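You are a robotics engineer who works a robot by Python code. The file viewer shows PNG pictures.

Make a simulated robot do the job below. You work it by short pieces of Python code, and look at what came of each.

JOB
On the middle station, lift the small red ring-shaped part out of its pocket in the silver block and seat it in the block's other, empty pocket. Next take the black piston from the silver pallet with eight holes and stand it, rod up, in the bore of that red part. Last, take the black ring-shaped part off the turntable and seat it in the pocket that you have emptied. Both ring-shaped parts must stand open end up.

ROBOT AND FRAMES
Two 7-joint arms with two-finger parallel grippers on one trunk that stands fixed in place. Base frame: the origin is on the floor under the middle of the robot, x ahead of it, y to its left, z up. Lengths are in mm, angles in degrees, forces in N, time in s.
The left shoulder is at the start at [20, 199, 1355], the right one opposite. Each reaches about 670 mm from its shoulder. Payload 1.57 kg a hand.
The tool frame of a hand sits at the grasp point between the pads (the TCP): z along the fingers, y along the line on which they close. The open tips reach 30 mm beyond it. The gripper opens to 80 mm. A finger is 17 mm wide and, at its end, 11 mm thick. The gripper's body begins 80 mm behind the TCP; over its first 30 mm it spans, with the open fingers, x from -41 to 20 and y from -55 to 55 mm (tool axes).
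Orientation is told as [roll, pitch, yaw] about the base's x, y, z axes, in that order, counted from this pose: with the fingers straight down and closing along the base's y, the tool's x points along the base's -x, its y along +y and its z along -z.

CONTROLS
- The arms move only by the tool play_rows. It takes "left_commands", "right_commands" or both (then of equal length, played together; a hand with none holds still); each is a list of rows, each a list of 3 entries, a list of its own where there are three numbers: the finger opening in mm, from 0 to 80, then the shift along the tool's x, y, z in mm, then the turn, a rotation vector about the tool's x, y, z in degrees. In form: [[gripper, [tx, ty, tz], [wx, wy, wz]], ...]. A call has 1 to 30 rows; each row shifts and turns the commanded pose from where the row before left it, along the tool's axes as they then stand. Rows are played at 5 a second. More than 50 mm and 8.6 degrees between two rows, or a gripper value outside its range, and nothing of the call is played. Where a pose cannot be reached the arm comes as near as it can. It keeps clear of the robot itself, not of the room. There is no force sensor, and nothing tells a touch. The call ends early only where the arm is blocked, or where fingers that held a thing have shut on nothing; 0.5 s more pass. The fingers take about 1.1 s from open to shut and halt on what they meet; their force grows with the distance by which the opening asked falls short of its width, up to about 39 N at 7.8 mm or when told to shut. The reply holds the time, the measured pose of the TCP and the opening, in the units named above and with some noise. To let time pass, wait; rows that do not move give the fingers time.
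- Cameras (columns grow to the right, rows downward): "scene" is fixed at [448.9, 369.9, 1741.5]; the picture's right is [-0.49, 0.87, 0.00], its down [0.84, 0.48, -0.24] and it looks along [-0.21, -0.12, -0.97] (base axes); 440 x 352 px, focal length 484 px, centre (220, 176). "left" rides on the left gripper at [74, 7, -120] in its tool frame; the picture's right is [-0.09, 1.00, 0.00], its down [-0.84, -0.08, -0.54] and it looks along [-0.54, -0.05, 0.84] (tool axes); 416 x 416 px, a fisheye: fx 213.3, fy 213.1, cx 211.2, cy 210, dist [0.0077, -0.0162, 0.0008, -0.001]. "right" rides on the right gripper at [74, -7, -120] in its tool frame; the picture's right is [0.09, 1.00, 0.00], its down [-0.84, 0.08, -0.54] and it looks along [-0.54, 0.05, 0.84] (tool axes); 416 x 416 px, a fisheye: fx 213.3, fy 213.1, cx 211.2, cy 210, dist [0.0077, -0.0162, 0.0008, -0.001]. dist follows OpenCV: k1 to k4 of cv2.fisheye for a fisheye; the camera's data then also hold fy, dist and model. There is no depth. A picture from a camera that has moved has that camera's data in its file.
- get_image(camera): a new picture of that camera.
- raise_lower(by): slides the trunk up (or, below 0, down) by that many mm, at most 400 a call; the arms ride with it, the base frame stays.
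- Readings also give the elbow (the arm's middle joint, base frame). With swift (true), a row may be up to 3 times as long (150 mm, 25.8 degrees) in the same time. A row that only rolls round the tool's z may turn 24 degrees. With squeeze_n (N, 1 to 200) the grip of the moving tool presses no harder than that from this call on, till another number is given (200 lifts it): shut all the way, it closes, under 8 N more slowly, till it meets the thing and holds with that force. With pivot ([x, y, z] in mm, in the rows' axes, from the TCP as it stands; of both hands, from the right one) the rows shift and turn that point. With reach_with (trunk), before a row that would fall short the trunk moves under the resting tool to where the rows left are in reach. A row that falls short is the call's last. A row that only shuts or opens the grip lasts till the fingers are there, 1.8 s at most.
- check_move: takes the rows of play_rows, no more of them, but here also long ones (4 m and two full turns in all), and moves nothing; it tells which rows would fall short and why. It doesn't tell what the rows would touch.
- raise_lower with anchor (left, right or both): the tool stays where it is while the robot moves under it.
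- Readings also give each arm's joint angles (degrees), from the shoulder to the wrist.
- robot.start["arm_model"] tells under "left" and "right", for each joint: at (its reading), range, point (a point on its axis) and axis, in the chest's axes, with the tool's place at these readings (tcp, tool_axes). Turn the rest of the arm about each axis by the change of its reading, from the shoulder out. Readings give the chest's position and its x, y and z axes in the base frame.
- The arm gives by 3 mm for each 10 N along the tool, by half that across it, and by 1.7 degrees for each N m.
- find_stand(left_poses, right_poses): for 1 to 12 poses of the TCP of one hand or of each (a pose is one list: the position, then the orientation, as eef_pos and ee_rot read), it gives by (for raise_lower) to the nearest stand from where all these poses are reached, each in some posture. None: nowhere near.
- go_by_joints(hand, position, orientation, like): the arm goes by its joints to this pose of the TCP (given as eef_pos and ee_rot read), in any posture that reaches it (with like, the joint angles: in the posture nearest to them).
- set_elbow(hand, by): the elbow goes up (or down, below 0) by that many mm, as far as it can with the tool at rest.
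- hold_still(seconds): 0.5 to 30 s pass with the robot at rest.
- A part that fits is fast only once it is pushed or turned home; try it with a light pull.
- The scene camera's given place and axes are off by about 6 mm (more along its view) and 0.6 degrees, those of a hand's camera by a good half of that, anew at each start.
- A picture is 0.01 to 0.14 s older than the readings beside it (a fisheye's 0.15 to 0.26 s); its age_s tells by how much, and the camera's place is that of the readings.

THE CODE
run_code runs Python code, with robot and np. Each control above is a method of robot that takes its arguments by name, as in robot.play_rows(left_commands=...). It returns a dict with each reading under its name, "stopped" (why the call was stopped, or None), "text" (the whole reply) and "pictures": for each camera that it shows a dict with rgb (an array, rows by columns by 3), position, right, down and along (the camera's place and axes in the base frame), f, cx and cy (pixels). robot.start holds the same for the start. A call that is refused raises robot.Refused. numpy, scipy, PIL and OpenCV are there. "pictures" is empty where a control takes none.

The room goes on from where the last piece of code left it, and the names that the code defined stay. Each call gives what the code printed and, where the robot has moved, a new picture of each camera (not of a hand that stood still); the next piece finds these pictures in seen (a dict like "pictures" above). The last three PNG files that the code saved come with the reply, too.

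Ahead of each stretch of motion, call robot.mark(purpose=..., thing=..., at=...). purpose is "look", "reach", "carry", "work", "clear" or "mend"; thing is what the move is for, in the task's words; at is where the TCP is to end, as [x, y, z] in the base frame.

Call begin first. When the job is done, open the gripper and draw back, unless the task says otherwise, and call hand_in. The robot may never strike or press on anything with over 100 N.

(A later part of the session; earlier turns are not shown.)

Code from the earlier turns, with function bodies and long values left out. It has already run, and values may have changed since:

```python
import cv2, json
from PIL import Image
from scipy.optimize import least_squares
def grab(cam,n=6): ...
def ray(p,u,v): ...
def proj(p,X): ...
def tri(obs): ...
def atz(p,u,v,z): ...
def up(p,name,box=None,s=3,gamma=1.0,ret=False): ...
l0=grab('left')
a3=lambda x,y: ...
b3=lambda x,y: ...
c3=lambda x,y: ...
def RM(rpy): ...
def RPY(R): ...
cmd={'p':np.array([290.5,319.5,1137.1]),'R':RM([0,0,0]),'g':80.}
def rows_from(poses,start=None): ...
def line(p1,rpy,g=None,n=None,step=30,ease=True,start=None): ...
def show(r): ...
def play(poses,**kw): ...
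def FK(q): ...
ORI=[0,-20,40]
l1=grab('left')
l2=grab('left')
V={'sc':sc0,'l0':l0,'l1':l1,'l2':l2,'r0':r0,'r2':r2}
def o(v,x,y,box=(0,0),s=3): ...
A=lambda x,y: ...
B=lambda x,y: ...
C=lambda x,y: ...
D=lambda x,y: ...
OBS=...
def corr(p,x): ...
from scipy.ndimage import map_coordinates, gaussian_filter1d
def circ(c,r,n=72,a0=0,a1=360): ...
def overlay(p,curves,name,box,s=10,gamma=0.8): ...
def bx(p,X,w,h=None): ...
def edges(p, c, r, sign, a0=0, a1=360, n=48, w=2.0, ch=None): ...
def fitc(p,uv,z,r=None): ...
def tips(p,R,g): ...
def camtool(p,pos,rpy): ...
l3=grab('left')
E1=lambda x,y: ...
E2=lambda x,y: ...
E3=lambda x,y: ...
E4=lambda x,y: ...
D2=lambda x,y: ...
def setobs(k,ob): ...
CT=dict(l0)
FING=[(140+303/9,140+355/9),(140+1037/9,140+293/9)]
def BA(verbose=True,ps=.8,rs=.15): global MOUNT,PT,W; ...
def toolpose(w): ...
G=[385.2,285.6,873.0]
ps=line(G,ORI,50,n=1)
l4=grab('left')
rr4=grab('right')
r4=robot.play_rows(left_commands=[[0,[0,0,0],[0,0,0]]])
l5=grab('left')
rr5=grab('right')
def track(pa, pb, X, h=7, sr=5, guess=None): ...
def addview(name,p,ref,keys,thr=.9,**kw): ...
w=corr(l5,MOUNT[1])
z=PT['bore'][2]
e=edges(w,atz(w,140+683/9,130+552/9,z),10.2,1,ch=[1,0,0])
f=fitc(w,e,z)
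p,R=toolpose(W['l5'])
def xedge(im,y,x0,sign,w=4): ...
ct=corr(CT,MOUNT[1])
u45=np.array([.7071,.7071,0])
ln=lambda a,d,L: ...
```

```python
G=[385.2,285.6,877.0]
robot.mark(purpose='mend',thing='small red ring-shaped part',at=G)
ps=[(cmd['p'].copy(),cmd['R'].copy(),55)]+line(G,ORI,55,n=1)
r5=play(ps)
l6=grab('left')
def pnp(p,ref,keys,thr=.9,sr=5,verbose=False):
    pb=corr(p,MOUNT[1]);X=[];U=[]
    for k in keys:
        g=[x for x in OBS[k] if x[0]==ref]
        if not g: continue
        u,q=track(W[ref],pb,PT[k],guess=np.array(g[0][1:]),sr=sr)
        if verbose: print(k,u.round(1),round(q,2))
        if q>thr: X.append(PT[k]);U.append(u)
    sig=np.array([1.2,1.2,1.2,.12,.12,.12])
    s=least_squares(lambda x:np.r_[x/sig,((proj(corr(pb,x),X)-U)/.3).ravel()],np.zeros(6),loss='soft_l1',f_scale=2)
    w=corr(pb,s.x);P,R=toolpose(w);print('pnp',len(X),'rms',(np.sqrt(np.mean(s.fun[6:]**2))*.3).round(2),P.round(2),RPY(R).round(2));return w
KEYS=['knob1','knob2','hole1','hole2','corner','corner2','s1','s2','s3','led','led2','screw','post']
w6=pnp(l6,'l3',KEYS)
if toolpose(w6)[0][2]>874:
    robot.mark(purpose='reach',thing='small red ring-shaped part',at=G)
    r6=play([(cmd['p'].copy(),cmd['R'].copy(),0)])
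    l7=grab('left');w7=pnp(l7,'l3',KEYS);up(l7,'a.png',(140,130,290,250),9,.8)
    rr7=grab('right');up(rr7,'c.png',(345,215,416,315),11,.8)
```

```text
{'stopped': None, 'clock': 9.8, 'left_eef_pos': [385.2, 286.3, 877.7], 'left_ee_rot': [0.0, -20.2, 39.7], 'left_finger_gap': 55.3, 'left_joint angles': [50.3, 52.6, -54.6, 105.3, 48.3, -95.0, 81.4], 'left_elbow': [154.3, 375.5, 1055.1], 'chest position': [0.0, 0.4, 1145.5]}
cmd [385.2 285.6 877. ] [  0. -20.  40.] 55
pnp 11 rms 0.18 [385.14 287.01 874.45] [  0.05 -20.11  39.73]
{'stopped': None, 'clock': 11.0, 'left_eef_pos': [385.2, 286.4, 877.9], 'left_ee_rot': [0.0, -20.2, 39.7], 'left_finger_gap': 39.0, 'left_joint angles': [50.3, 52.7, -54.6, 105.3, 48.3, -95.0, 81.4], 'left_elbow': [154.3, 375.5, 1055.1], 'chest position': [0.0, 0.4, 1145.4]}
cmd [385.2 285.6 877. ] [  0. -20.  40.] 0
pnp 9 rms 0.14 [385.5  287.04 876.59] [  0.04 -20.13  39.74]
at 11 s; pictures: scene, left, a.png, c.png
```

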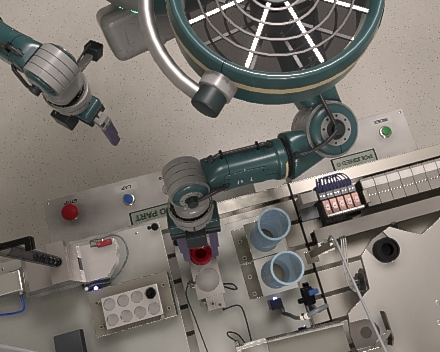

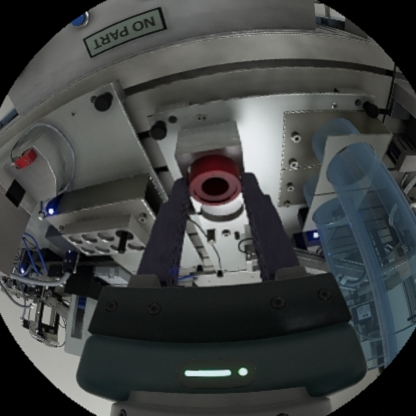

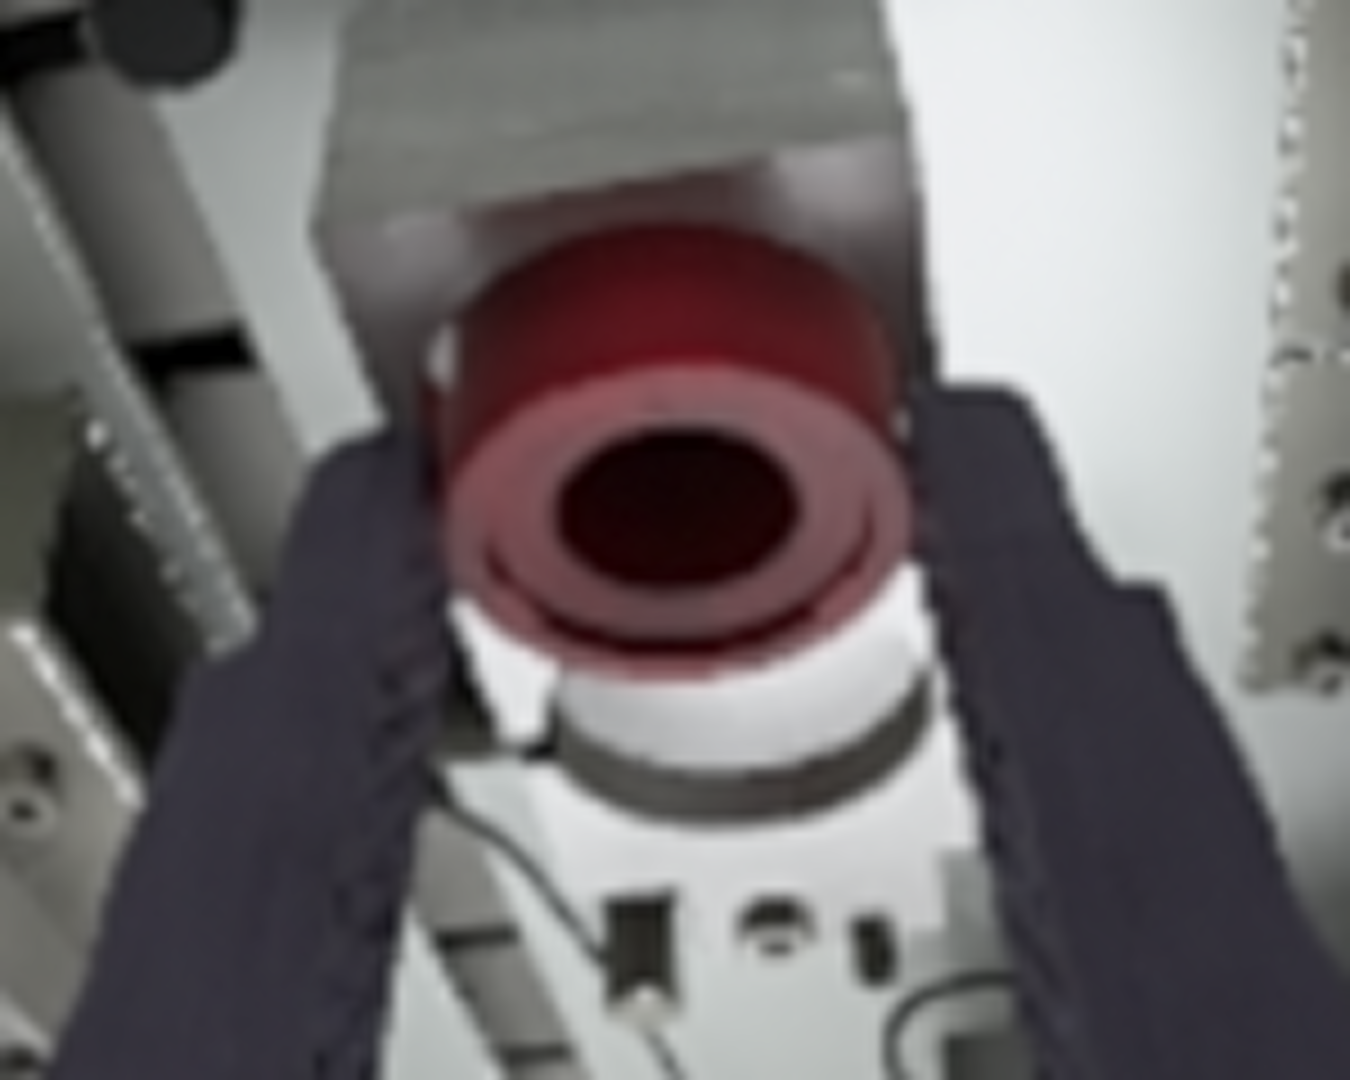

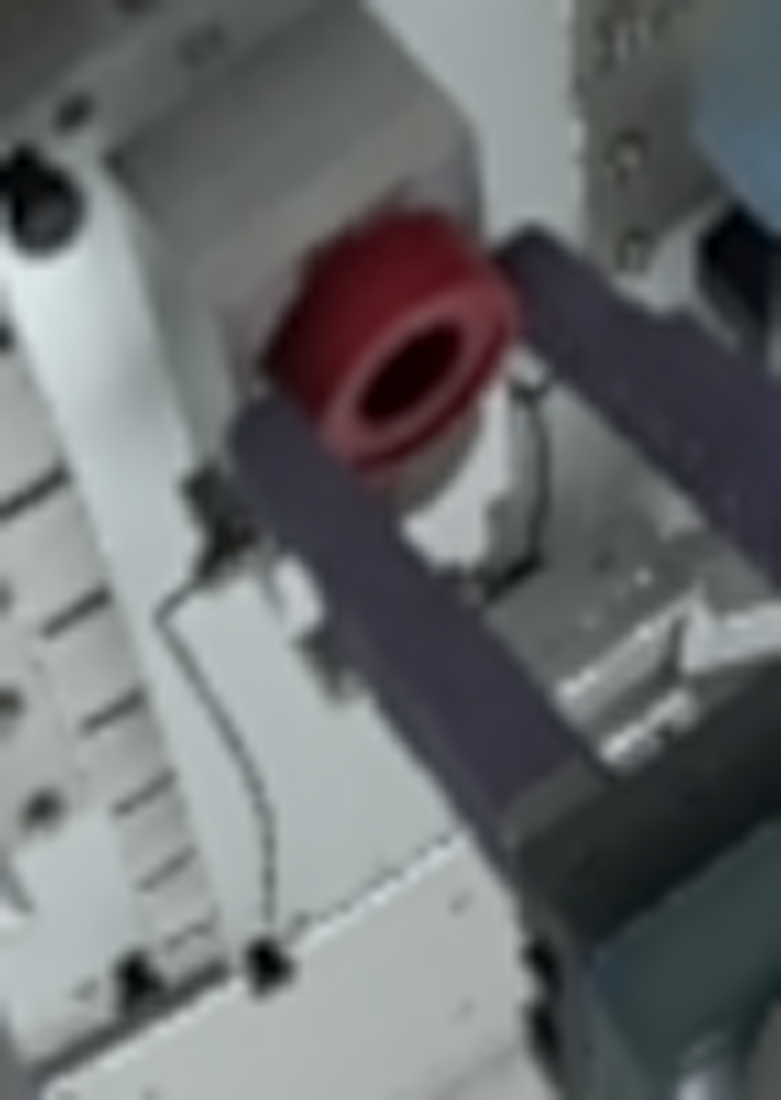

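```python
print([p.get('age_s') for p in (l1,l2,l3,l5,l6,l7)])
addview('l7',l7,'l3',['knob1','knob2','hole1','hole2','s1','s2','s3','led','led2','screw','post'])
LOOSE={'l1':[1.5,1.5,1.5],'l2':[.8,.8,2.5],'l3':[.8,.8,3]}
def BA(verbose=True,ps=.6,rs=.12):
    global W,PT,MOUNT
    vs=list(V);ks=list(OBS)
    X0=np.array([PT[k] if k in PT else tri([(V[v],a,b) for v,a,b in OBS[k]])[0] for k in ks])
    mi={'s':0,'l':1,'r':2}
    sig=np.r_[[4,4,7,.4,.4,.4],[2,2,3.5,.3,.3,.3]*2,np.concatenate([LOOSE.get(v,[ps]*3)+[rs]*3 for v in vs]),[1.5,1,1]]
    n=len(sig)
    def cams(x): return {v:corr(V[v],x[6*mi[v[0]]:6*mi[v[0]]+6]+x[18+6*i:24+6*i]*(v!='sc')) for i,v in enumerate(vs)}
    byv={v:(np.array([j for j,k in enumerate(ks) for ob in OBS[k] if ob[0]==v]),np.array([ob[1:] for k in ks for ob in OBS[k] if ob[0]==v])) for v in vs}
    same=[(ks.index(a),ks.index(b)) for a,b in [('corner','corner2'),('s1','s2'),('s2','s3'),('s3','s4'),('hole1','hole2'),('knob1','knob2')]]
    def res(x):
        c=cams(x);X=x[n:].reshape(-1,3);out=[x[:n]/sig]
        for v in vs: out.append(((proj(c[v],X[byv[v][0]])-byv[v][1])/0.3).ravel())
        fx,fh,fz=x[n-3:n]+[8,31.7,29.5]
        out.append(((proj(corr(CT,x[6:12]),[[fx,-fh,fz],[fx,fh,fz]])-FING)/0.3).ravel())
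        out.append([(X[a,2]-X[b,2])/.4 for a,b in same])
        return np.concatenate(out)
    s=least_squares(res,np.r_[np.zeros(n),X0.ravel()],loss='soft_l1',f_scale=2)
    W=cams(s.x);PT=dict(zip(ks,s.x[n:].reshape(-1,3)));MOUNT=s.x[:18].reshape(3,6)
    if verbose:
        print(MOUNT.round(2),dict(zip(vs,s.x[18:n-3].reshape(-1,6).round(2).tolist())),s.x[n-3:n])
        for k in ks: print(k,PT[k].round(1),[float(np.linalg.norm(proj(W[v],PT[k])[0]-[a,b]).round(1)) for v,a,b in OBS[k]])
BA()
zb=PT['bore'][2]
for v in ['sc','l2','l3','l5','l7']:
    e=edges(W[v],PT['bore'],10.3,1,ch=[1,0,0]);print(v,'bore',fitc(W[v],e,zb))
for zt in [839,840]:
  for v in ['sc','l1','l2','l3','l5','l7']:
    a=(0,360) if v=='sc' else (-25,110)
    e=edges(W[v],[425,325.3,zt],21.5,1,*a);print(zt,v,fitc(W[v],e,zt),fitc(W[v],e,zt,21.5))
print(toolpose(W['l7'])[0])
```

```text
[0.207, 0.206, 0.224, 0.231, 0.22, 0.21]
knob1 [158.8 132.2] [-0.7 -0.7] 0.99
knob2 [102.3 103.9] [-1.1 -0.2] 1.0
hole1 [172.7 119.6] [-0.9 -0.6] 0.96
hole2 [93.8 99.5] [-1.1 -0.6] 1.0
s1 [296.7 138.7] [-0.2 -0.8] 0.97
s2 [294. 165.] [-0.2 -0.6] 0.81
s3 [290.7 188.7] [-0.  -0.2] 0.88
led [315.3 234.9] [-0.2 -0.4] 0.97
led2 [ 51.  211.2] [-0.6  0.1] 0.99
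screw [226.2 234.9] [-0.4  0.1] 0.99
post [211.6 241.3] [-0.4 -0.3] 0.99
[[-6.08 -4.48  5.37  0.38  0.05 -0.23]
 [-2.66  0.72 -1.59  0.1  -0.2   0.24]
 [ 1.68  0.64  4.67 -0.39 -0.1  -0.08]] {'sc': [0.0, 0.0, 0.0, 0.0, -0.0, -0.0], 'l0': [-0.15, 0.04, -0.32, -0.13, 0.03, -0.11], 'l1': [-0.0, 0.44, -0.98, 0.1, -0.11, 0.19], 'l2': [0.33, -1.53, 1.6, 0.12, 0.02, -0.06], 'r0': [0.22, 0.13, 0.14, -0.08, 0.0, 0.04], 'r2': [-0.08, -0.07, -0.03, 0.02, -0.02, -0.05], 'l3': [-0.69, 1.14, -0.55, -0.03, -0.02, -0.02], 'l5': [-0.01, -0.2, -0.2, 0.02, 0.01, 0.03], 'l7': [0.25, 0.15, 0.56, -0.05, 0.03, 0.07]} [0.57366991 0.19748173 0.07596187]
bore [391.3 291.1 853.5] [0.0, 0.1, 0.2, 0.0, 0.1, 0.5, 0.2, 0.2]
knob1 [393.7 239.2 815. ] [0.3, 0.1, 0.4, 0.4, 0.2, 0.1, 0.1, 0.1, 0.2]
knob2 [390.1 186.5 815.1] [0.4, 0.6, 0.3, 0.2, 0.1, 1.1, 0.3, 0.2, 0.2]
hole1 [382.9 245.3 804.7] [0.3, 0.4, 0.4, 0.1, 0.1, 0.1, 0.2, 0.1]
hole2 [395.8 175.7 804.8] [0.4, 0.1, 0.5, 0.1, 0.1, 0.1]
led [394.8 445.9 849.2] [0.2, 0.3, 0.2, 0.2, 0.3, 0.2, 0.1]
led2 [539.1 156.9 835.8] [0.3, 0.1, 0.3, 0.2, 0.4, 0.1, 0.1, 0.1]
screw [456.7 354.1 842.9] [0.5, 0.5, 0.5, 0.7, 0.3, 0.3, 0.2, 0.2]
corner [355.7 290.4 839.6] [0.2, 0.3, 0.5, 0.1, 0.5, 0.1, 0.1]
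corner2 [390.4 255.2 839.9] [0.3, 0.2, 0.3, 0.1, 0.2]
s1 [332.7 342.1 812.5] [0.2, 0.4, 0.2, 0.0, 0.2, 0.1, 0.1]
s2 [355.4 364.9 812.4] [0.2, 0.7, 0.2, 0.3, 0.1]
s3 [380.5 389.8 812.3] [0.4, 0.6, 0.2, 0.2]
s4 [403.2 412.5 812.4] [0.1, 0.4, 0.2]
cap [358.6  81.7 698.8] [0.3, 0.4, 0.0, 0.3, 0.1, 0.1]
stop [446.8  -6.  717.2] [0.1, 0.2, 0.1, 0.2, 0.1]
eject [ 62.2 377.7 699.3] [0.1, 0.2, 0.1]
yellow [ -1.  440.3 701.8] [0.2, 0.1, 0.2]
tube1 [ 307.7  378.2 1009.1] [0.1, 0.2, 0.1]
tube2 [ 355.6  426.5 1008.7] [0.4, 0.4]
black [234.6 565.5 923.4] [0.1, 0.3, 0.2]
pbase [496.1 250.  856.1] [0.0, 0.1, 0.5, 0.2, 0.8]
ptip [495.9 251.2 876.2] [0.6, 0.2, 0.5]
pscrew [472.6 261.2 845.7] [0.2, 0.2, 0.3]
post [466.9 340.7 850.7] [0.2, 1.0, 0.2, 0.1, 0.2, 0.1]
sc bore (array([391.35, 291.04,  10.33]), 0.09, 48)
l2 bore (array([391.31, 291.07,  10.34]), 0.07, 48)
l3 bore (array([391.12, 290.99,  10.42]), 0.08, 48)
l5 bore (array([391.16, 290.89,  10.44]), 0.12, 48)
l7 bore (array([390.77, 291.42,  10.38]), 0.08, 48)
839 sc (array([425.1 , 324.93,  22.21]), 0.24, 47) (array([424.96, 325.3 ]), 0.68, 47)
839 l1 (array([425.11, 325.17,  22.27]), 0.14, 48) (array([425.75, 325.84]), 0.1, 48)
839 l2 (array([425.8 , 325.14,  21.3 ]), 0.13, 48) (array([425.61, 324.97]), 0.12, 48)
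839 l3 (array([425.72, 325.38,  21.75]), 0.17, 48) (array([425.95, 325.6 ]), 0.15, 48)
839 l5 (array([425.76, 325.3 ,  21.82]), 0.15, 48) (array([426.07, 325.59]), 0.18, 48)
839 l7 (array([425.97, 325.28,  21.72]), 0.12, 48) (array([426.16, 325.48]), 0.13, 48)
840 sc (array([425.12, 324.97,  22.2 ]), 0.31, 47) (array([424.98, 325.31]), 0.71, 47)
840 l1 (array([424.8 , 324.93,  22.18]), 0.11, 48) (array([425.4 , 325.49]), 0.09, 48)
840 l2 (array([425.14, 324.6 ,  21.16]), 0.11, 48) (array([424.81, 324.3 ]), 0.13, 48)
840 l3 (array([424.6 , 324.47,  21.68]), 0.16, 48) (array([424.78, 324.62]), 0.16, 48)
840 l5 (array([424.7 , 324.41,  21.67]), 0.16, 48) (array([424.86, 324.55]), 0.17, 48)
840 l7 (array([424.88, 324.44,  21.59]), 0.11, 48) (array([424.96, 324.51]), 0.11, 48)
[385.45454629 286.83040251 876.70387956]
at 11 s; pictures: none, as the robot has not moved
```

```python
def via(pts,g=None):
    g=cmd['g'] if g is None else g
    return [(np.array(p,float),cmd['R'].copy(),g) for p in pts]
b=cmd['p'].copy();d=np.array([34.3,33.4,0]);Z=np.array([0,0,1.])
ps=via([b+3*Z,b+10*Z,b+18*Z,b+.15*d+24*Z,b+.45*d+26*Z,b+.75*d+24*Z,b+.94*d+19*Z,b+d+14*Z,b+d+14*Z])
print(robot.check_move(left_commands=rows_from(ps))['text'])
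robot.mark(purpose='carry',thing='small red ring-shaped part',at=list(b+d))
r8=play(ps)
l8=grab('left');sc8=grab('scene');rr8=grab('right')
w8=pnp(l8,'l3',KEYS,verbose=True)
P7,R7=toolpose(W['l7']);P8,R8=toolpose(w8)
ring_t=R7.T@(np.array([390.77,291.42,zb])-P7);c8=P8+R8@ring_t;print('pred',c8)
e=edges(w8,c8,10.3,1,ch=[1,0,0]);print(fitc(w8,e,c8[2]))
p2=np.array([425.1,324.8,839.7]);p1=np.array([391.2,291.0,839.7])
cur=[circ(c8,10.3),circ(c8+3*Z,19.5),circ(c8-22*Z,20),circ(p2,21.7),circ(p1,21.7)]
overlay(w8,cur,'a.png',(140,100,290,230),9)
overlay(corr(sc8,MOUNT[0]),cur,'b.png',(165,235,245,315),12);
up(l8,'c.png',s=3)
```

```text
every row is in reach
{'stopped': None, 'clock': 13.0, 'left_eef_pos': [419.6, 319.8, 892.0], 'left_ee_rot': [0.1, -20.2, 39.7], 'left_finger_gap': 39.3, 'left_joint angles': [55.1, 50.9, -52.9, 92.1, 49.8, -92.4, 70.4], 'left_elbow': [166.0, 371.1, 1064.2], 'chest position': [0.0, 0.4, 1145.5]}
cmd [419.5 319.  891. ] [  0. -20.  40.] 0
knob1 [145.9  75.3] 0.89
knob2 [90.7 48.8] 0.92
hole1 [160.8  64.2] 0.86
hole2 [82.9 47.5] 0.92
corner [236.   67.9] 0.83
corner2 [154.2  91.9] 0.32
s1 [294.3  85. ] 0.78
s2 [293.3 117.4] 0.81
s3 [291.3 147.8] 0.76
led [320.8 201.7] 0.93
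led2 [ 33.4 175.7] 0.89
screw [214.1 205.5] 0.39
post [200.8 205.7] 0.59
pnp 3 rms 0.43 [419.03 318.7  892.56] [ -0.13 -20.21  39.9 ]
pred [424.39695276 323.26536523 869.35076571]
(array([424.4 , 323.28,  10.4 ]), 0.09, 48)
at 13 s; pictures: scene, left, a.png, b.png, c.png
```

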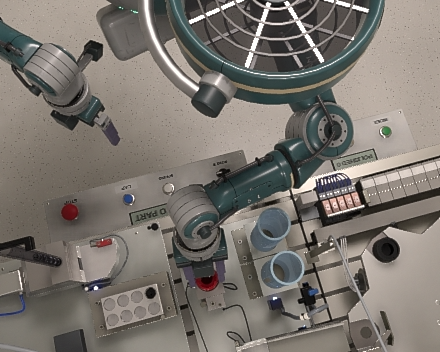

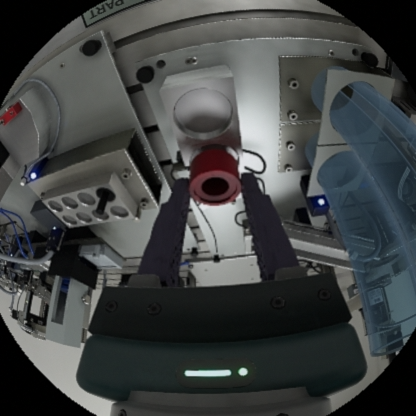

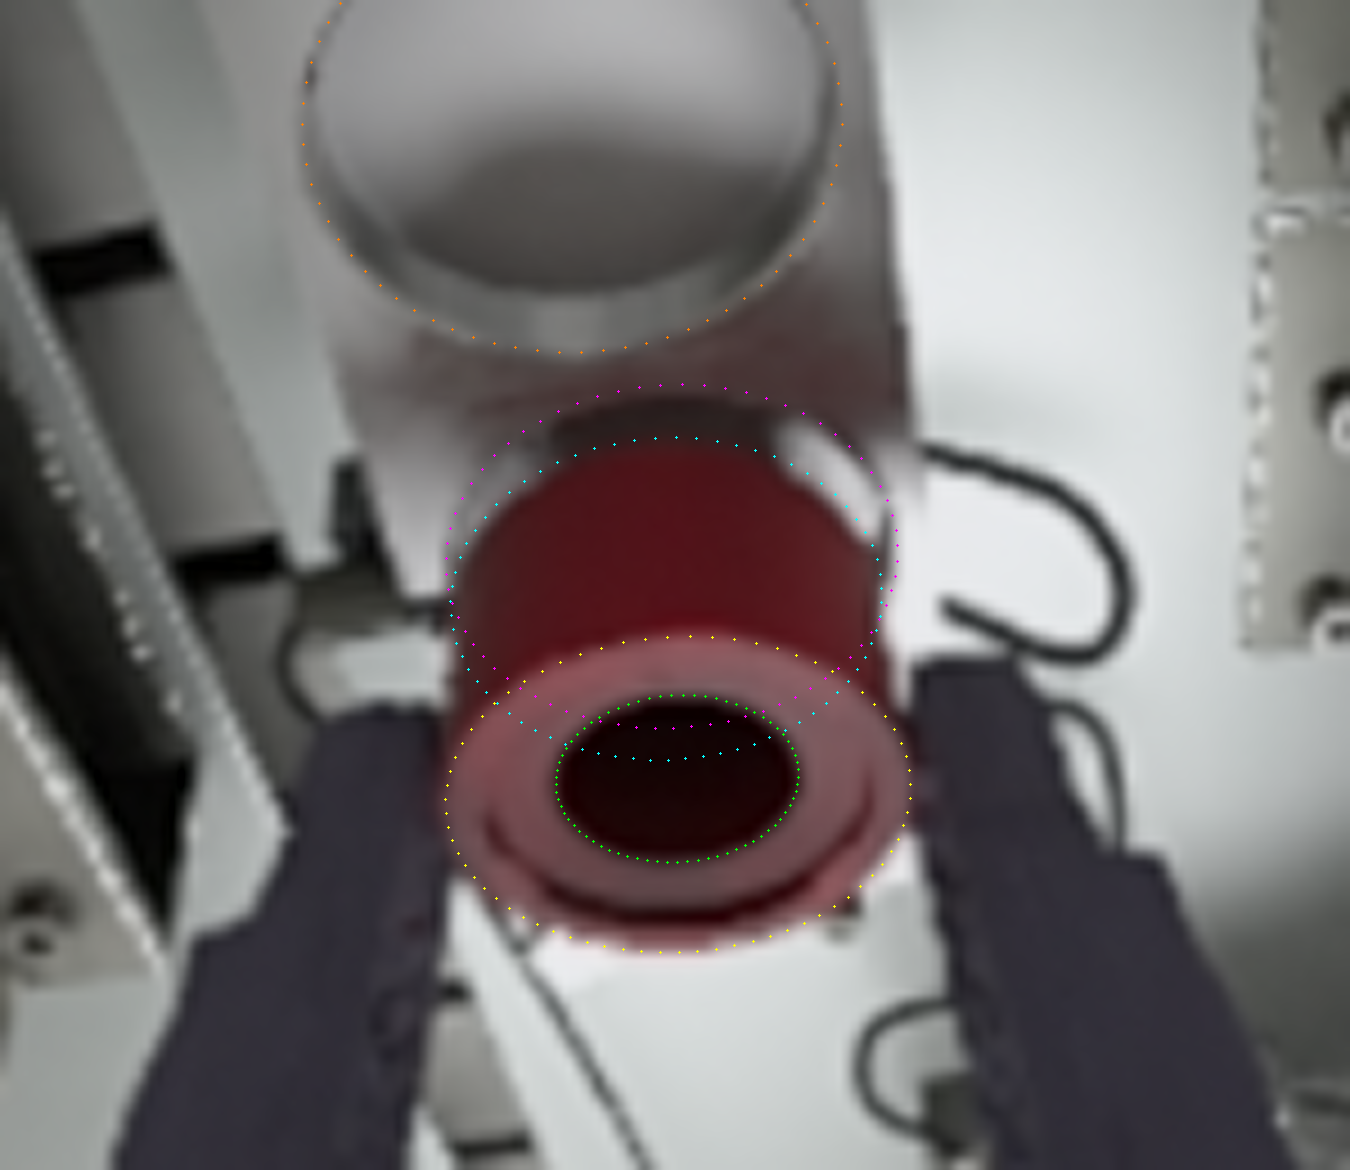

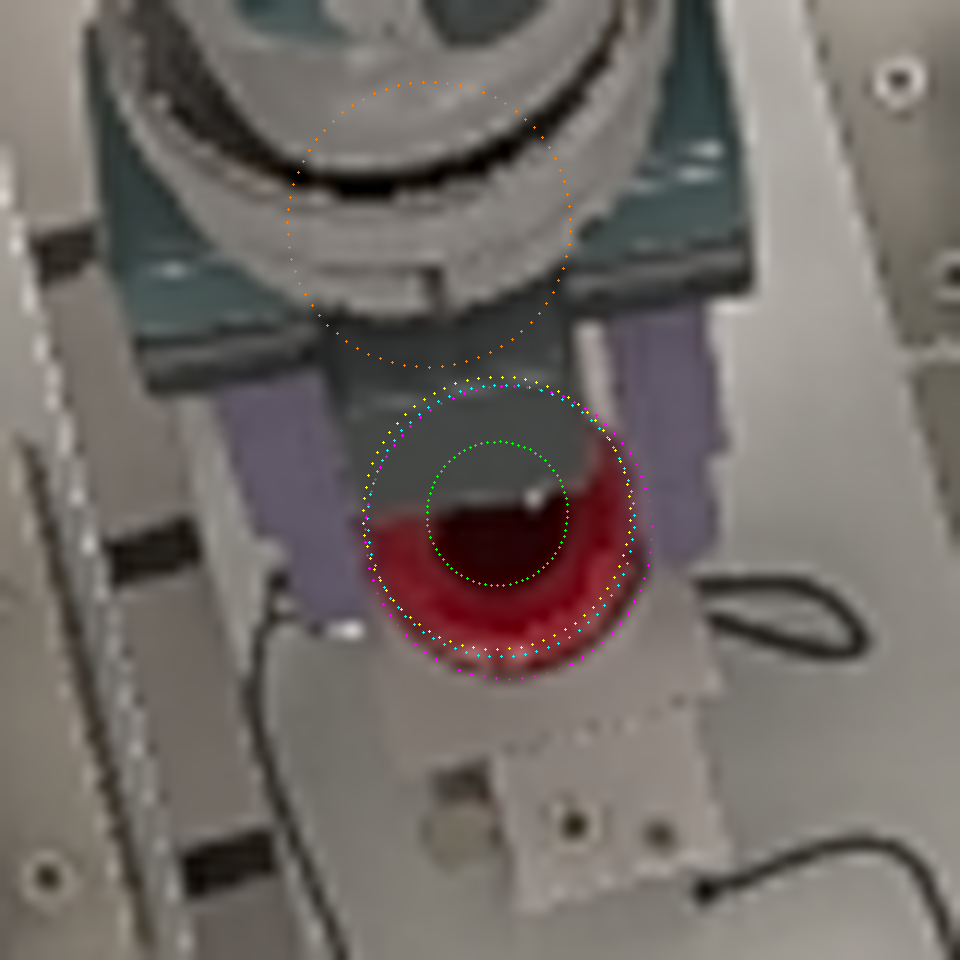

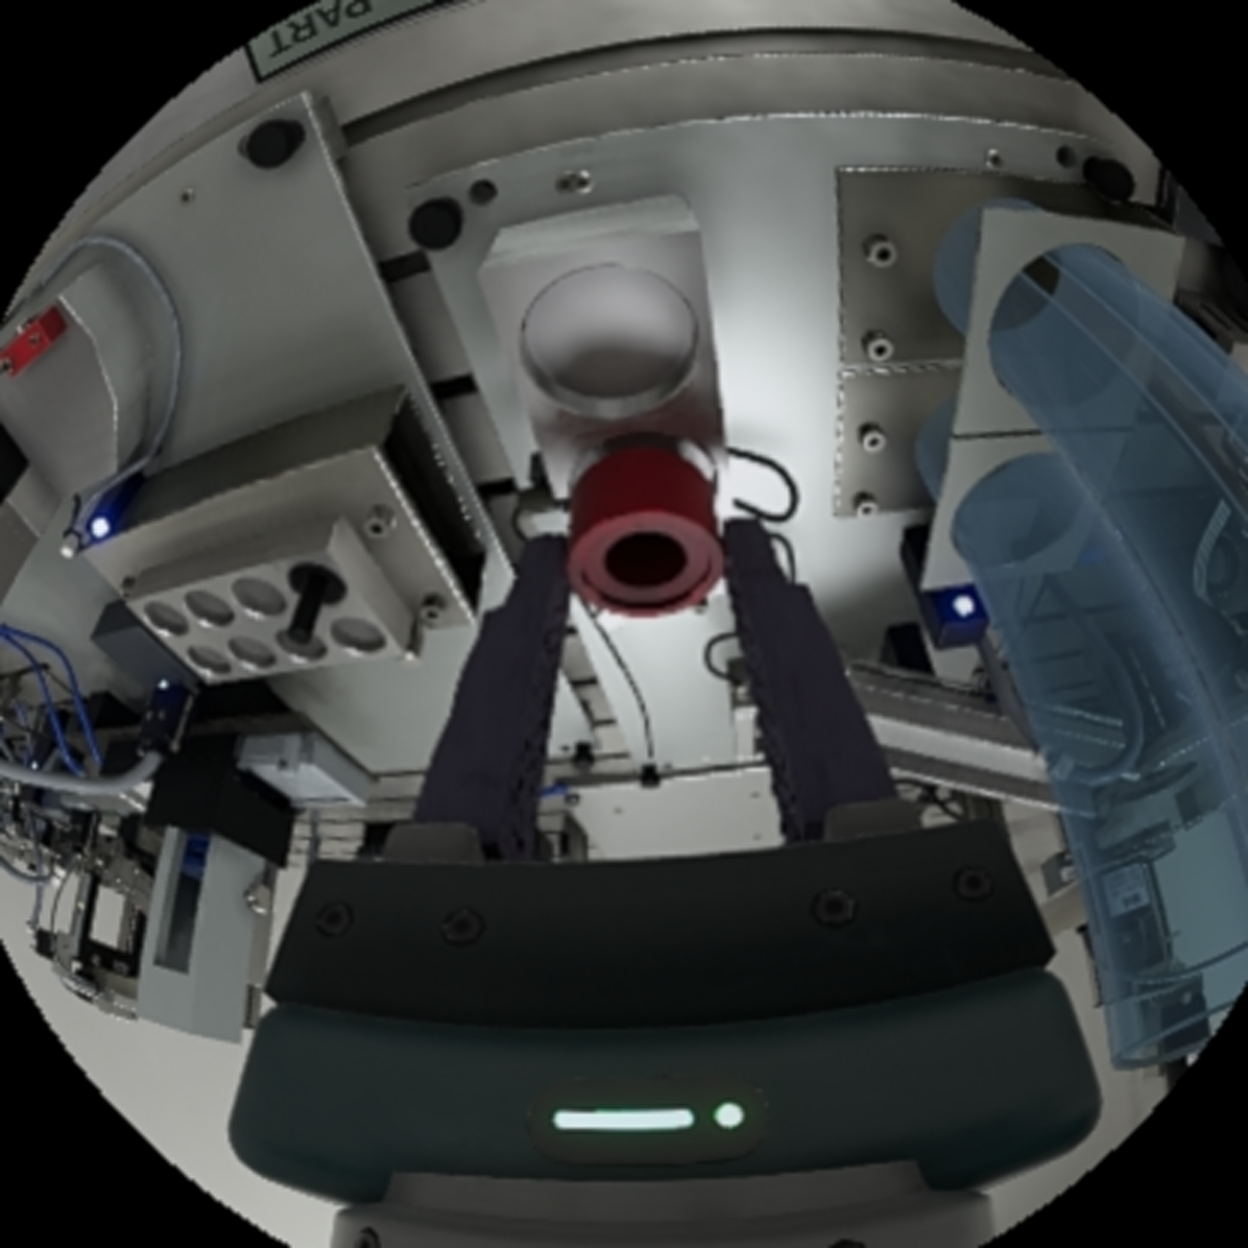

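```python
def montage(w,keys,name,h=10,s=14,gamma=.7,cols=5):
    tiles=[];boxes=[]
    for k in keys:
        b=bx(w,PT[k],h);im=overlay(w,[PT[k]],None,b,s,gamma);cv2.putText(im,k,(3,14),0,.5,(255,255,0),1);tiles.append(im);boxes.append(b)
    while len(tiles)%cols: tiles.append(tiles[0]*0)
    Image.fromarray(np.vstack([np.hstack(tiles[i:i+cols]) for i in range(0,len(tiles),cols)])).save(name)
    def get(x,y):
        T=2*h*s;i=int(y//T)*cols+int(x//T);return keys[i],boxes[i][0]+(x%T)/s,boxes[i][1]+(y%T)/s
    return get
w8=pnp(l8,'l2',['knob1','knob2','hole1','hole2','s1','s2','s3','s4','led','led2','pscrew'],thr=.75,verbose=True)
m8=montage(w8,['knob1','knob2','hole1','hole2','corner','corner2','s1','s2','s3','s4','led','led2','pscrew','pbase','ptip'],'a.png')
P8,R8=toolpose(w8);c8=P8+R8@ring_t;print('pred',c8)
s8=corr(sc8,MOUNT[0]);print('scene',fitc(s8,edges(s8,c8,10.3,1,-40,120,ch=[1,0,0]),c8[2],10.35))
up(l8,'b.png',(165,75,245,165),13,.8)
up(l8,'c.png',(70,170,140,230),18,.55)
```

```text
knob1 [145.5  76.1] 0.83
knob2 [89.7 49.1] 0.93
hole1 [160.8  63.9] 0.89
hole2 [81.6 47.8] 0.92
s1 [294.  85.] 0.74
s2 [292.9 116.9] 0.8
s3 [290.8 146.4] 0.95
s4 [287.9 170.3] 0.14
led [321.  201.6] 0.93
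led2 [ 33.2 175.3] 0.9
pscrew [126.5 174.6] 0.8
pnp 9 rms 0.44 [418.9  318.75 892.45] [ -0.   -20.28  39.78]
pred [424.27006226 323.36501576 869.2429336 ]
scene (array([424.99, 323.92]), 0.1, 48)
at 13 s; pictures: a.png, b.png, c.png
```

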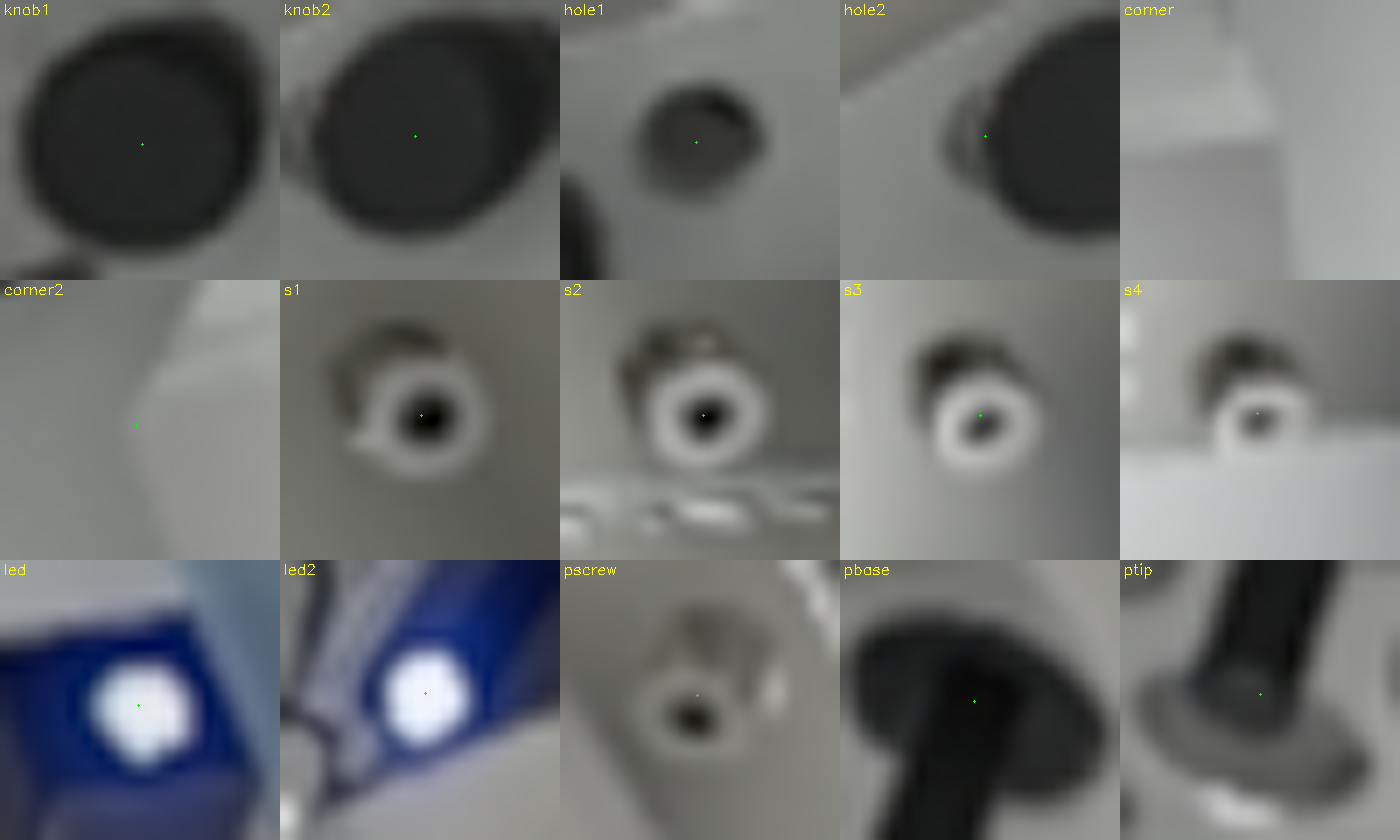

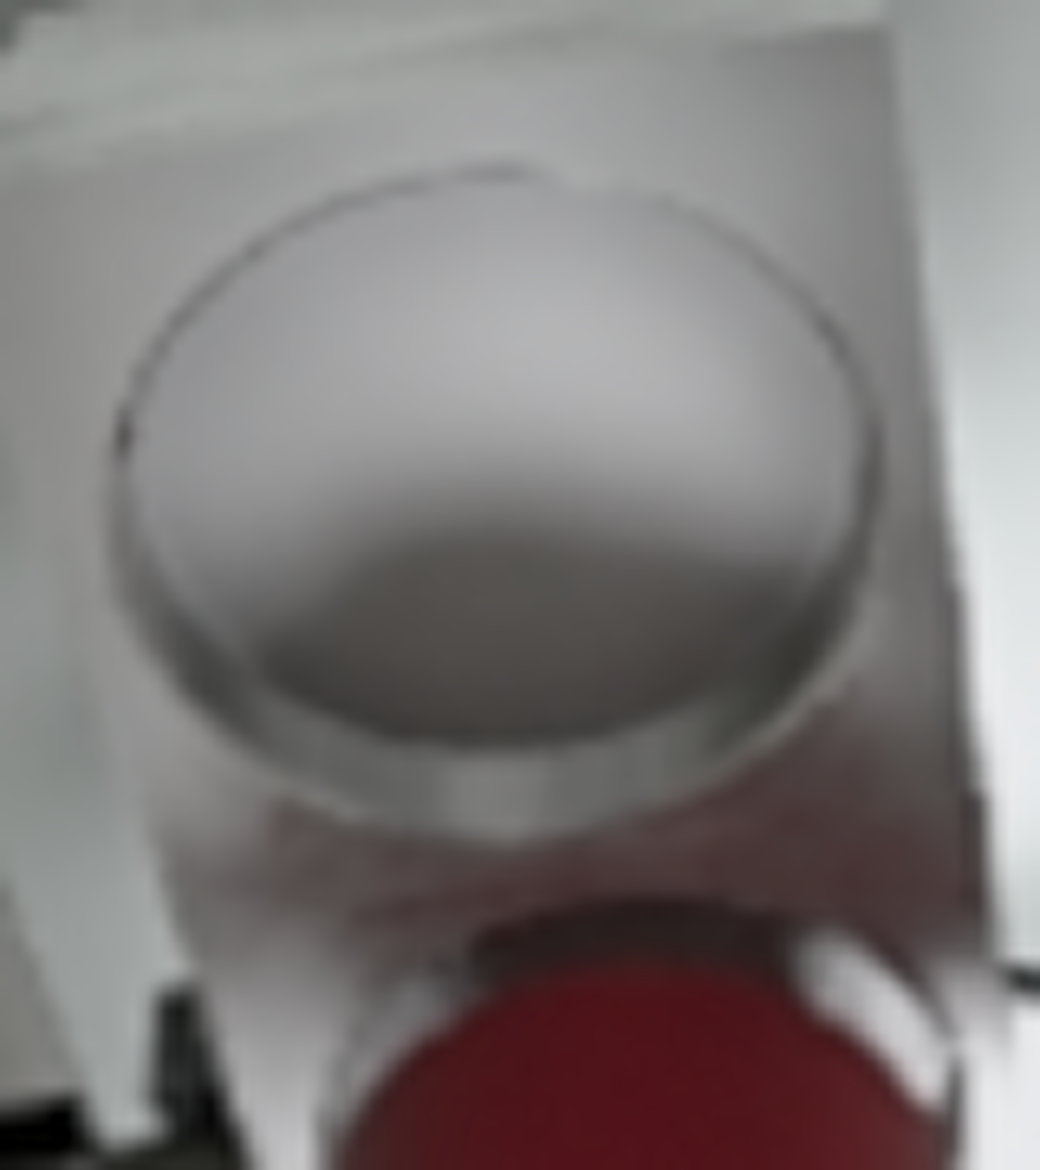

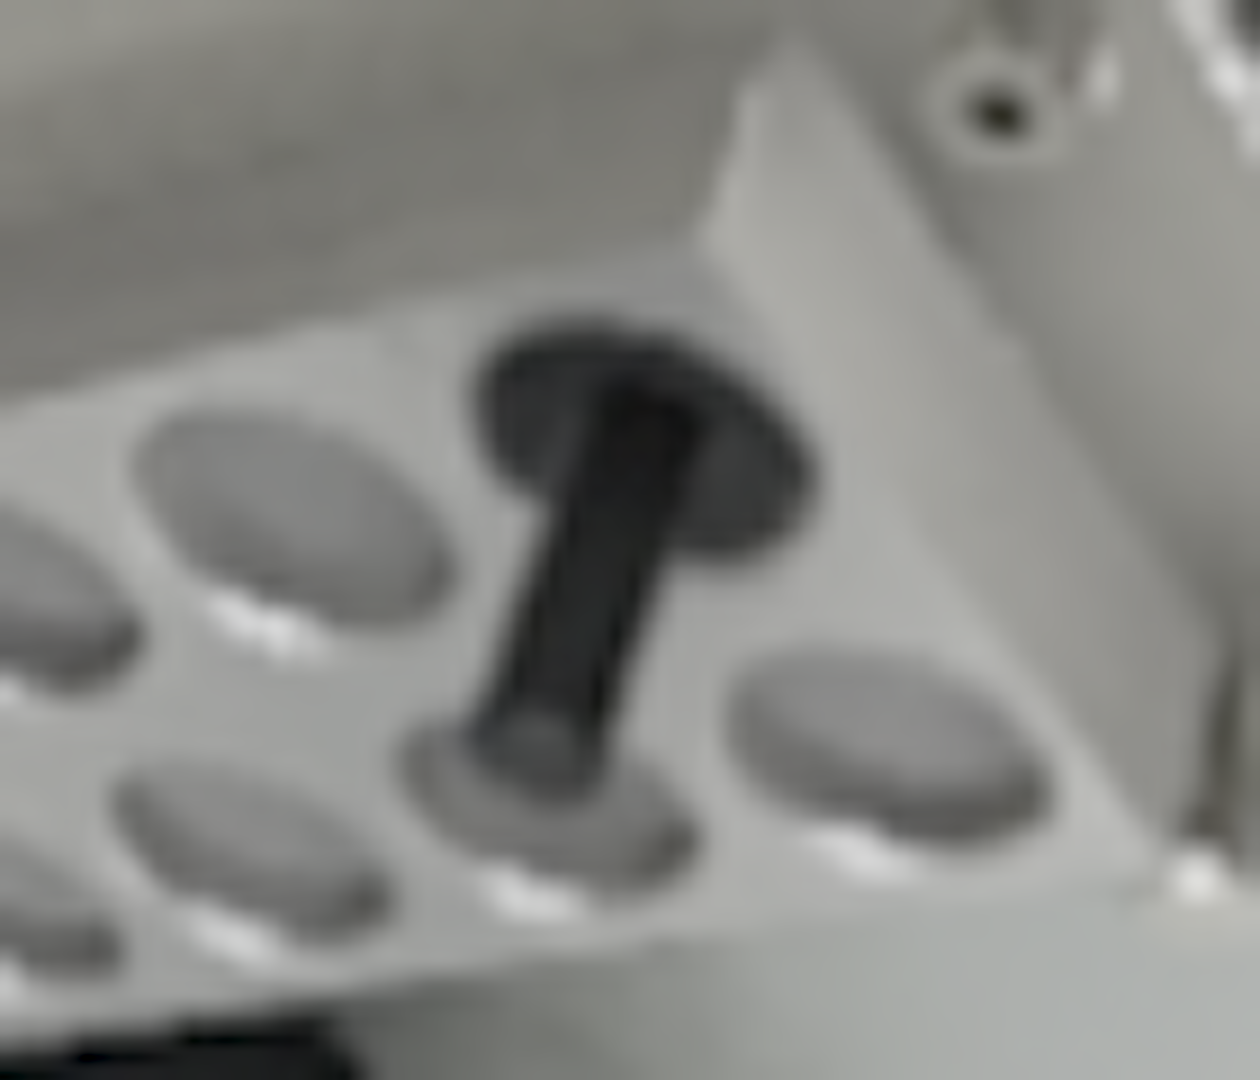

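```python
V['l8']=l8
for x,y in [(133,148),(410,138),(698,143),(1277,135),(128,412),(427,418),(706,416),(983,424),(1259,420),(142,710),(427,695),(693,718),(1246,697)]:
    k,u,v=m8(x,y);setobs(k,('l8',u,v))
setobs('pbase',o('l8',645,442,(70,170),18))
setobs('pscrew',o('l7',22,806,(140,130),9));setobs('pscrew',D(331,712))
BA()
P7,R7=toolpose(W['l7']);P8,R8=toolpose(W['l8']);zb=PT['bore'][2]
f=fitc(W['l7'],edges(W['l7'],PT['bore'],10.3,1,ch=[1,0,0]),zb)[0];ring_t=R7.T@(np.array([f[0],f[1],zb])-P7);c8=P8+R8@ring_t
zt=PT['corner'][2]
p2s=[fitc(W[v],edges(W[v],[425,324.8,zt],21.5,1,*((0,360) if v=='sc' else (-25,110))),zt)[0] for v in ['sc','l1','l2','l3','l5','l7']]
print(np.array(p2s),'ring',c8,P7,P8)
dd=np.r_[np.mean(p2s,0)[:2]-c8[:2],0];print(dd)
if np.linalg.norm(dd)<2.2:
    b=cmd['p']+dd*.8;b[2]=876.5
    robot.mark(purpose='carry',thing='small red ring-shaped part',at=list(b))
    r9=play(via([b+11*Z,b+7*Z,b+3*Z,b,b]))
    l9=grab('left');sc9=grab('scene');rr9=grab('right')
    K8=['knob1','knob2','hole1','corner','s1','s2','s3','s4','led','led2','pscrew','pbase']
    w9=pnp(l9,'l8',K8,thr=.85)
    P9,R9=toolpose(w9);c9=P9+R9@ring_t;print('pred',c9,fitc(w9,edges(w9,c9,10.3,1,ch=[1,0,0]),c9[2]))
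    cur=[circ(c9,10.3),circ(c9+3*Z,19.5),circ(p2,21.7)]
    overlay(w9,cur,'a.png',(140,110,290,230),9)
    up(rr9,'c.png',(345,215,416,315),11,.8)
```

```text
[[-6.35 -4.48  4.75  0.38  0.08 -0.29]
 [-2.84  0.83 -1.67  0.16 -0.14  0.23]
 [ 1.53  0.65  4.79 -0.35 -0.08 -0.1 ]] {'sc': [-0.0, -0.0, 0.0, 0.0, 0.0, 0.0], 'l0': [-0.12, 0.04, -0.3, -0.14, 0.03, -0.12], 'l1': [0.11, 0.48, -0.68, 0.08, -0.1, 0.19], 'l2': [0.53, -1.82, 1.97, 0.1, 0.02, -0.04], 'r0': [0.22, 0.16, 0.11, -0.09, 0.01, 0.03], 'r2': [-0.09, -0.1, 0.0, 0.04, -0.02, -0.05], 'l3': [-0.43, 0.87, -0.15, -0.02, -0.01, -0.0], 'l5': [0.23, -0.43, 0.16, 0.04, 0.02, 0.05], 'l7': [0.45, -0.03, 0.96, -0.02, 0.05, 0.09], 'l8': [-0.8, 0.59, -0.84, -0.01, -0.02, -0.08]} [0.64775677 0.21196087 0.08818332]
bore [391.2 291.3 853. ] [0.0, 0.2, 0.3, 0.0, 0.1, 0.5, 0.2, 0.2]
knob1 [393.8 239.4 814.4] [0.2, 0.1, 0.5, 0.3, 0.2, 0.2, 0.2, 0.2, 0.3, 0.4]
knob2 [390.1 186.7 814.4] [0.4, 0.6, 0.4, 0.2, 0.1, 1.1, 0.3, 0.2, 0.2, 0.1]
hole1 [382.9 245.6 804. ] [0.3, 0.5, 0.4, 0.1, 0.1, 0.1, 0.2, 0.1, 0.2]
hole2 [395.8 175.9 804.1] [0.3, 0.1, 0.5, 0.1, 0.1, 0.1]
led [394.7 446.4 848.6] [0.3, 0.3, 0.3, 0.2, 0.2, 0.2, 0.1, 0.2]
led2 [539.4 157.3 834.9] [0.4, 0.1, 0.3, 0.2, 0.3, 0.1, 0.2, 0.1, 0.3]
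screw [456.7 354.5 842.3] [0.5, 0.5, 0.5, 0.6, 0.3, 0.3, 0.2, 0.2]
corner [355.4 290.6 839.4] [0.1, 0.4, 0.5, 0.1, 0.6, 0.2, 0.1, 0.6]
corner2 [389.9 255.3 839.8] [0.2, 0.1, 0.3, 0.2, 0.3, 0.6]
s1 [332.6 342.5 811.9] [0.3, 0.4, 0.1, 0.1, 0.1, 0.1, 0.2, 0.1]
s2 [355.2 365.3 811.8] [0.2, 0.7, 0.2, 0.3, 0.2, 0.2]
s3 [380.5 390.3 811.7] [0.3, 0.6, 0.2, 0.3, 0.2]
s4 [403.2 412.9 811.8] [0.1, 0.3, 0.2, 0.1]
cap [358.6  81.8 697.9] [0.3, 0.4, 0.0, 0.3, 0.1, 0.1]
stop [447.1  -6.1 716.2] [0.1, 0.3, 0.1, 0.2, 0.0]
eject [ 61.5 378.  698.7] [0.1, 0.2, 0.1]
yellow [ -1.7 440.6 701.3] [0.2, 0.2, 0.2]
tube1 [ 307.5  378.4 1009. ] [0.1, 0.1, 0.1]
tube2 [ 355.5  426.8 1008.6] [0.4, 0.4]
black [234.2 566.  923.2] [0.1, 0.3, 0.2]
pbase [496.3 250.6 855.3] [0.2, 0.0, 0.4, 0.2, 1.0, 0.3]
ptip [496.1 251.1 875.5] [0.8, 0.3, 0.2, 0.3]
pscrew [472.6 261.6 846.3] [0.2, 0.5, 0.3, 0.1, 0.1]
post [466.9 341.1 850. ] [0.2, 1.0, 0.2, 0.1, 0.2, 0.1]
[[425.05 325.31  22.26]
 [424.71 325.29  22.29]
 [425.13 325.02  21.14]
 [424.53 324.84  21.69]
 [424.59 324.81  21.7 ]
 [424.75 324.78  21.66]] ring [424.47001887 323.93667145 867.89255231] [385.43278368 287.14430757 876.27377324] [419.11507854 319.38643319 891.19202822]
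[0.32331446 1.07166188 0.        ]
{'stopped': None, 'clock': 14.3, 'left_eef_pos': [419.3, 320.5, 876.9], 'left_ee_rot': [0.1, -20.2, 39.7], 'left_finger_gap': 39.3, 'left_joint angles': [53.4, 50.5, -53.4, 91.0, 48.6, -90.2, 70.5], 'left_elbow': [161.9, 367.5, 1060.6], 'chest position': [0.0, 0.4, 1145.5]}
cmd [419.76 319.86 876.5 ] [  0. -20.  40.] 0
pnp 10 rms 0.2 [419.85 320.66 875.81] [  0.07 -20.18  39.63]
pred [425.16553379 325.24184458 852.50687722] (array([425.2 , 325.25,  10.41]), 0.08, 48)
at 14 s; pictures: scene, left, a.png, c.png
```

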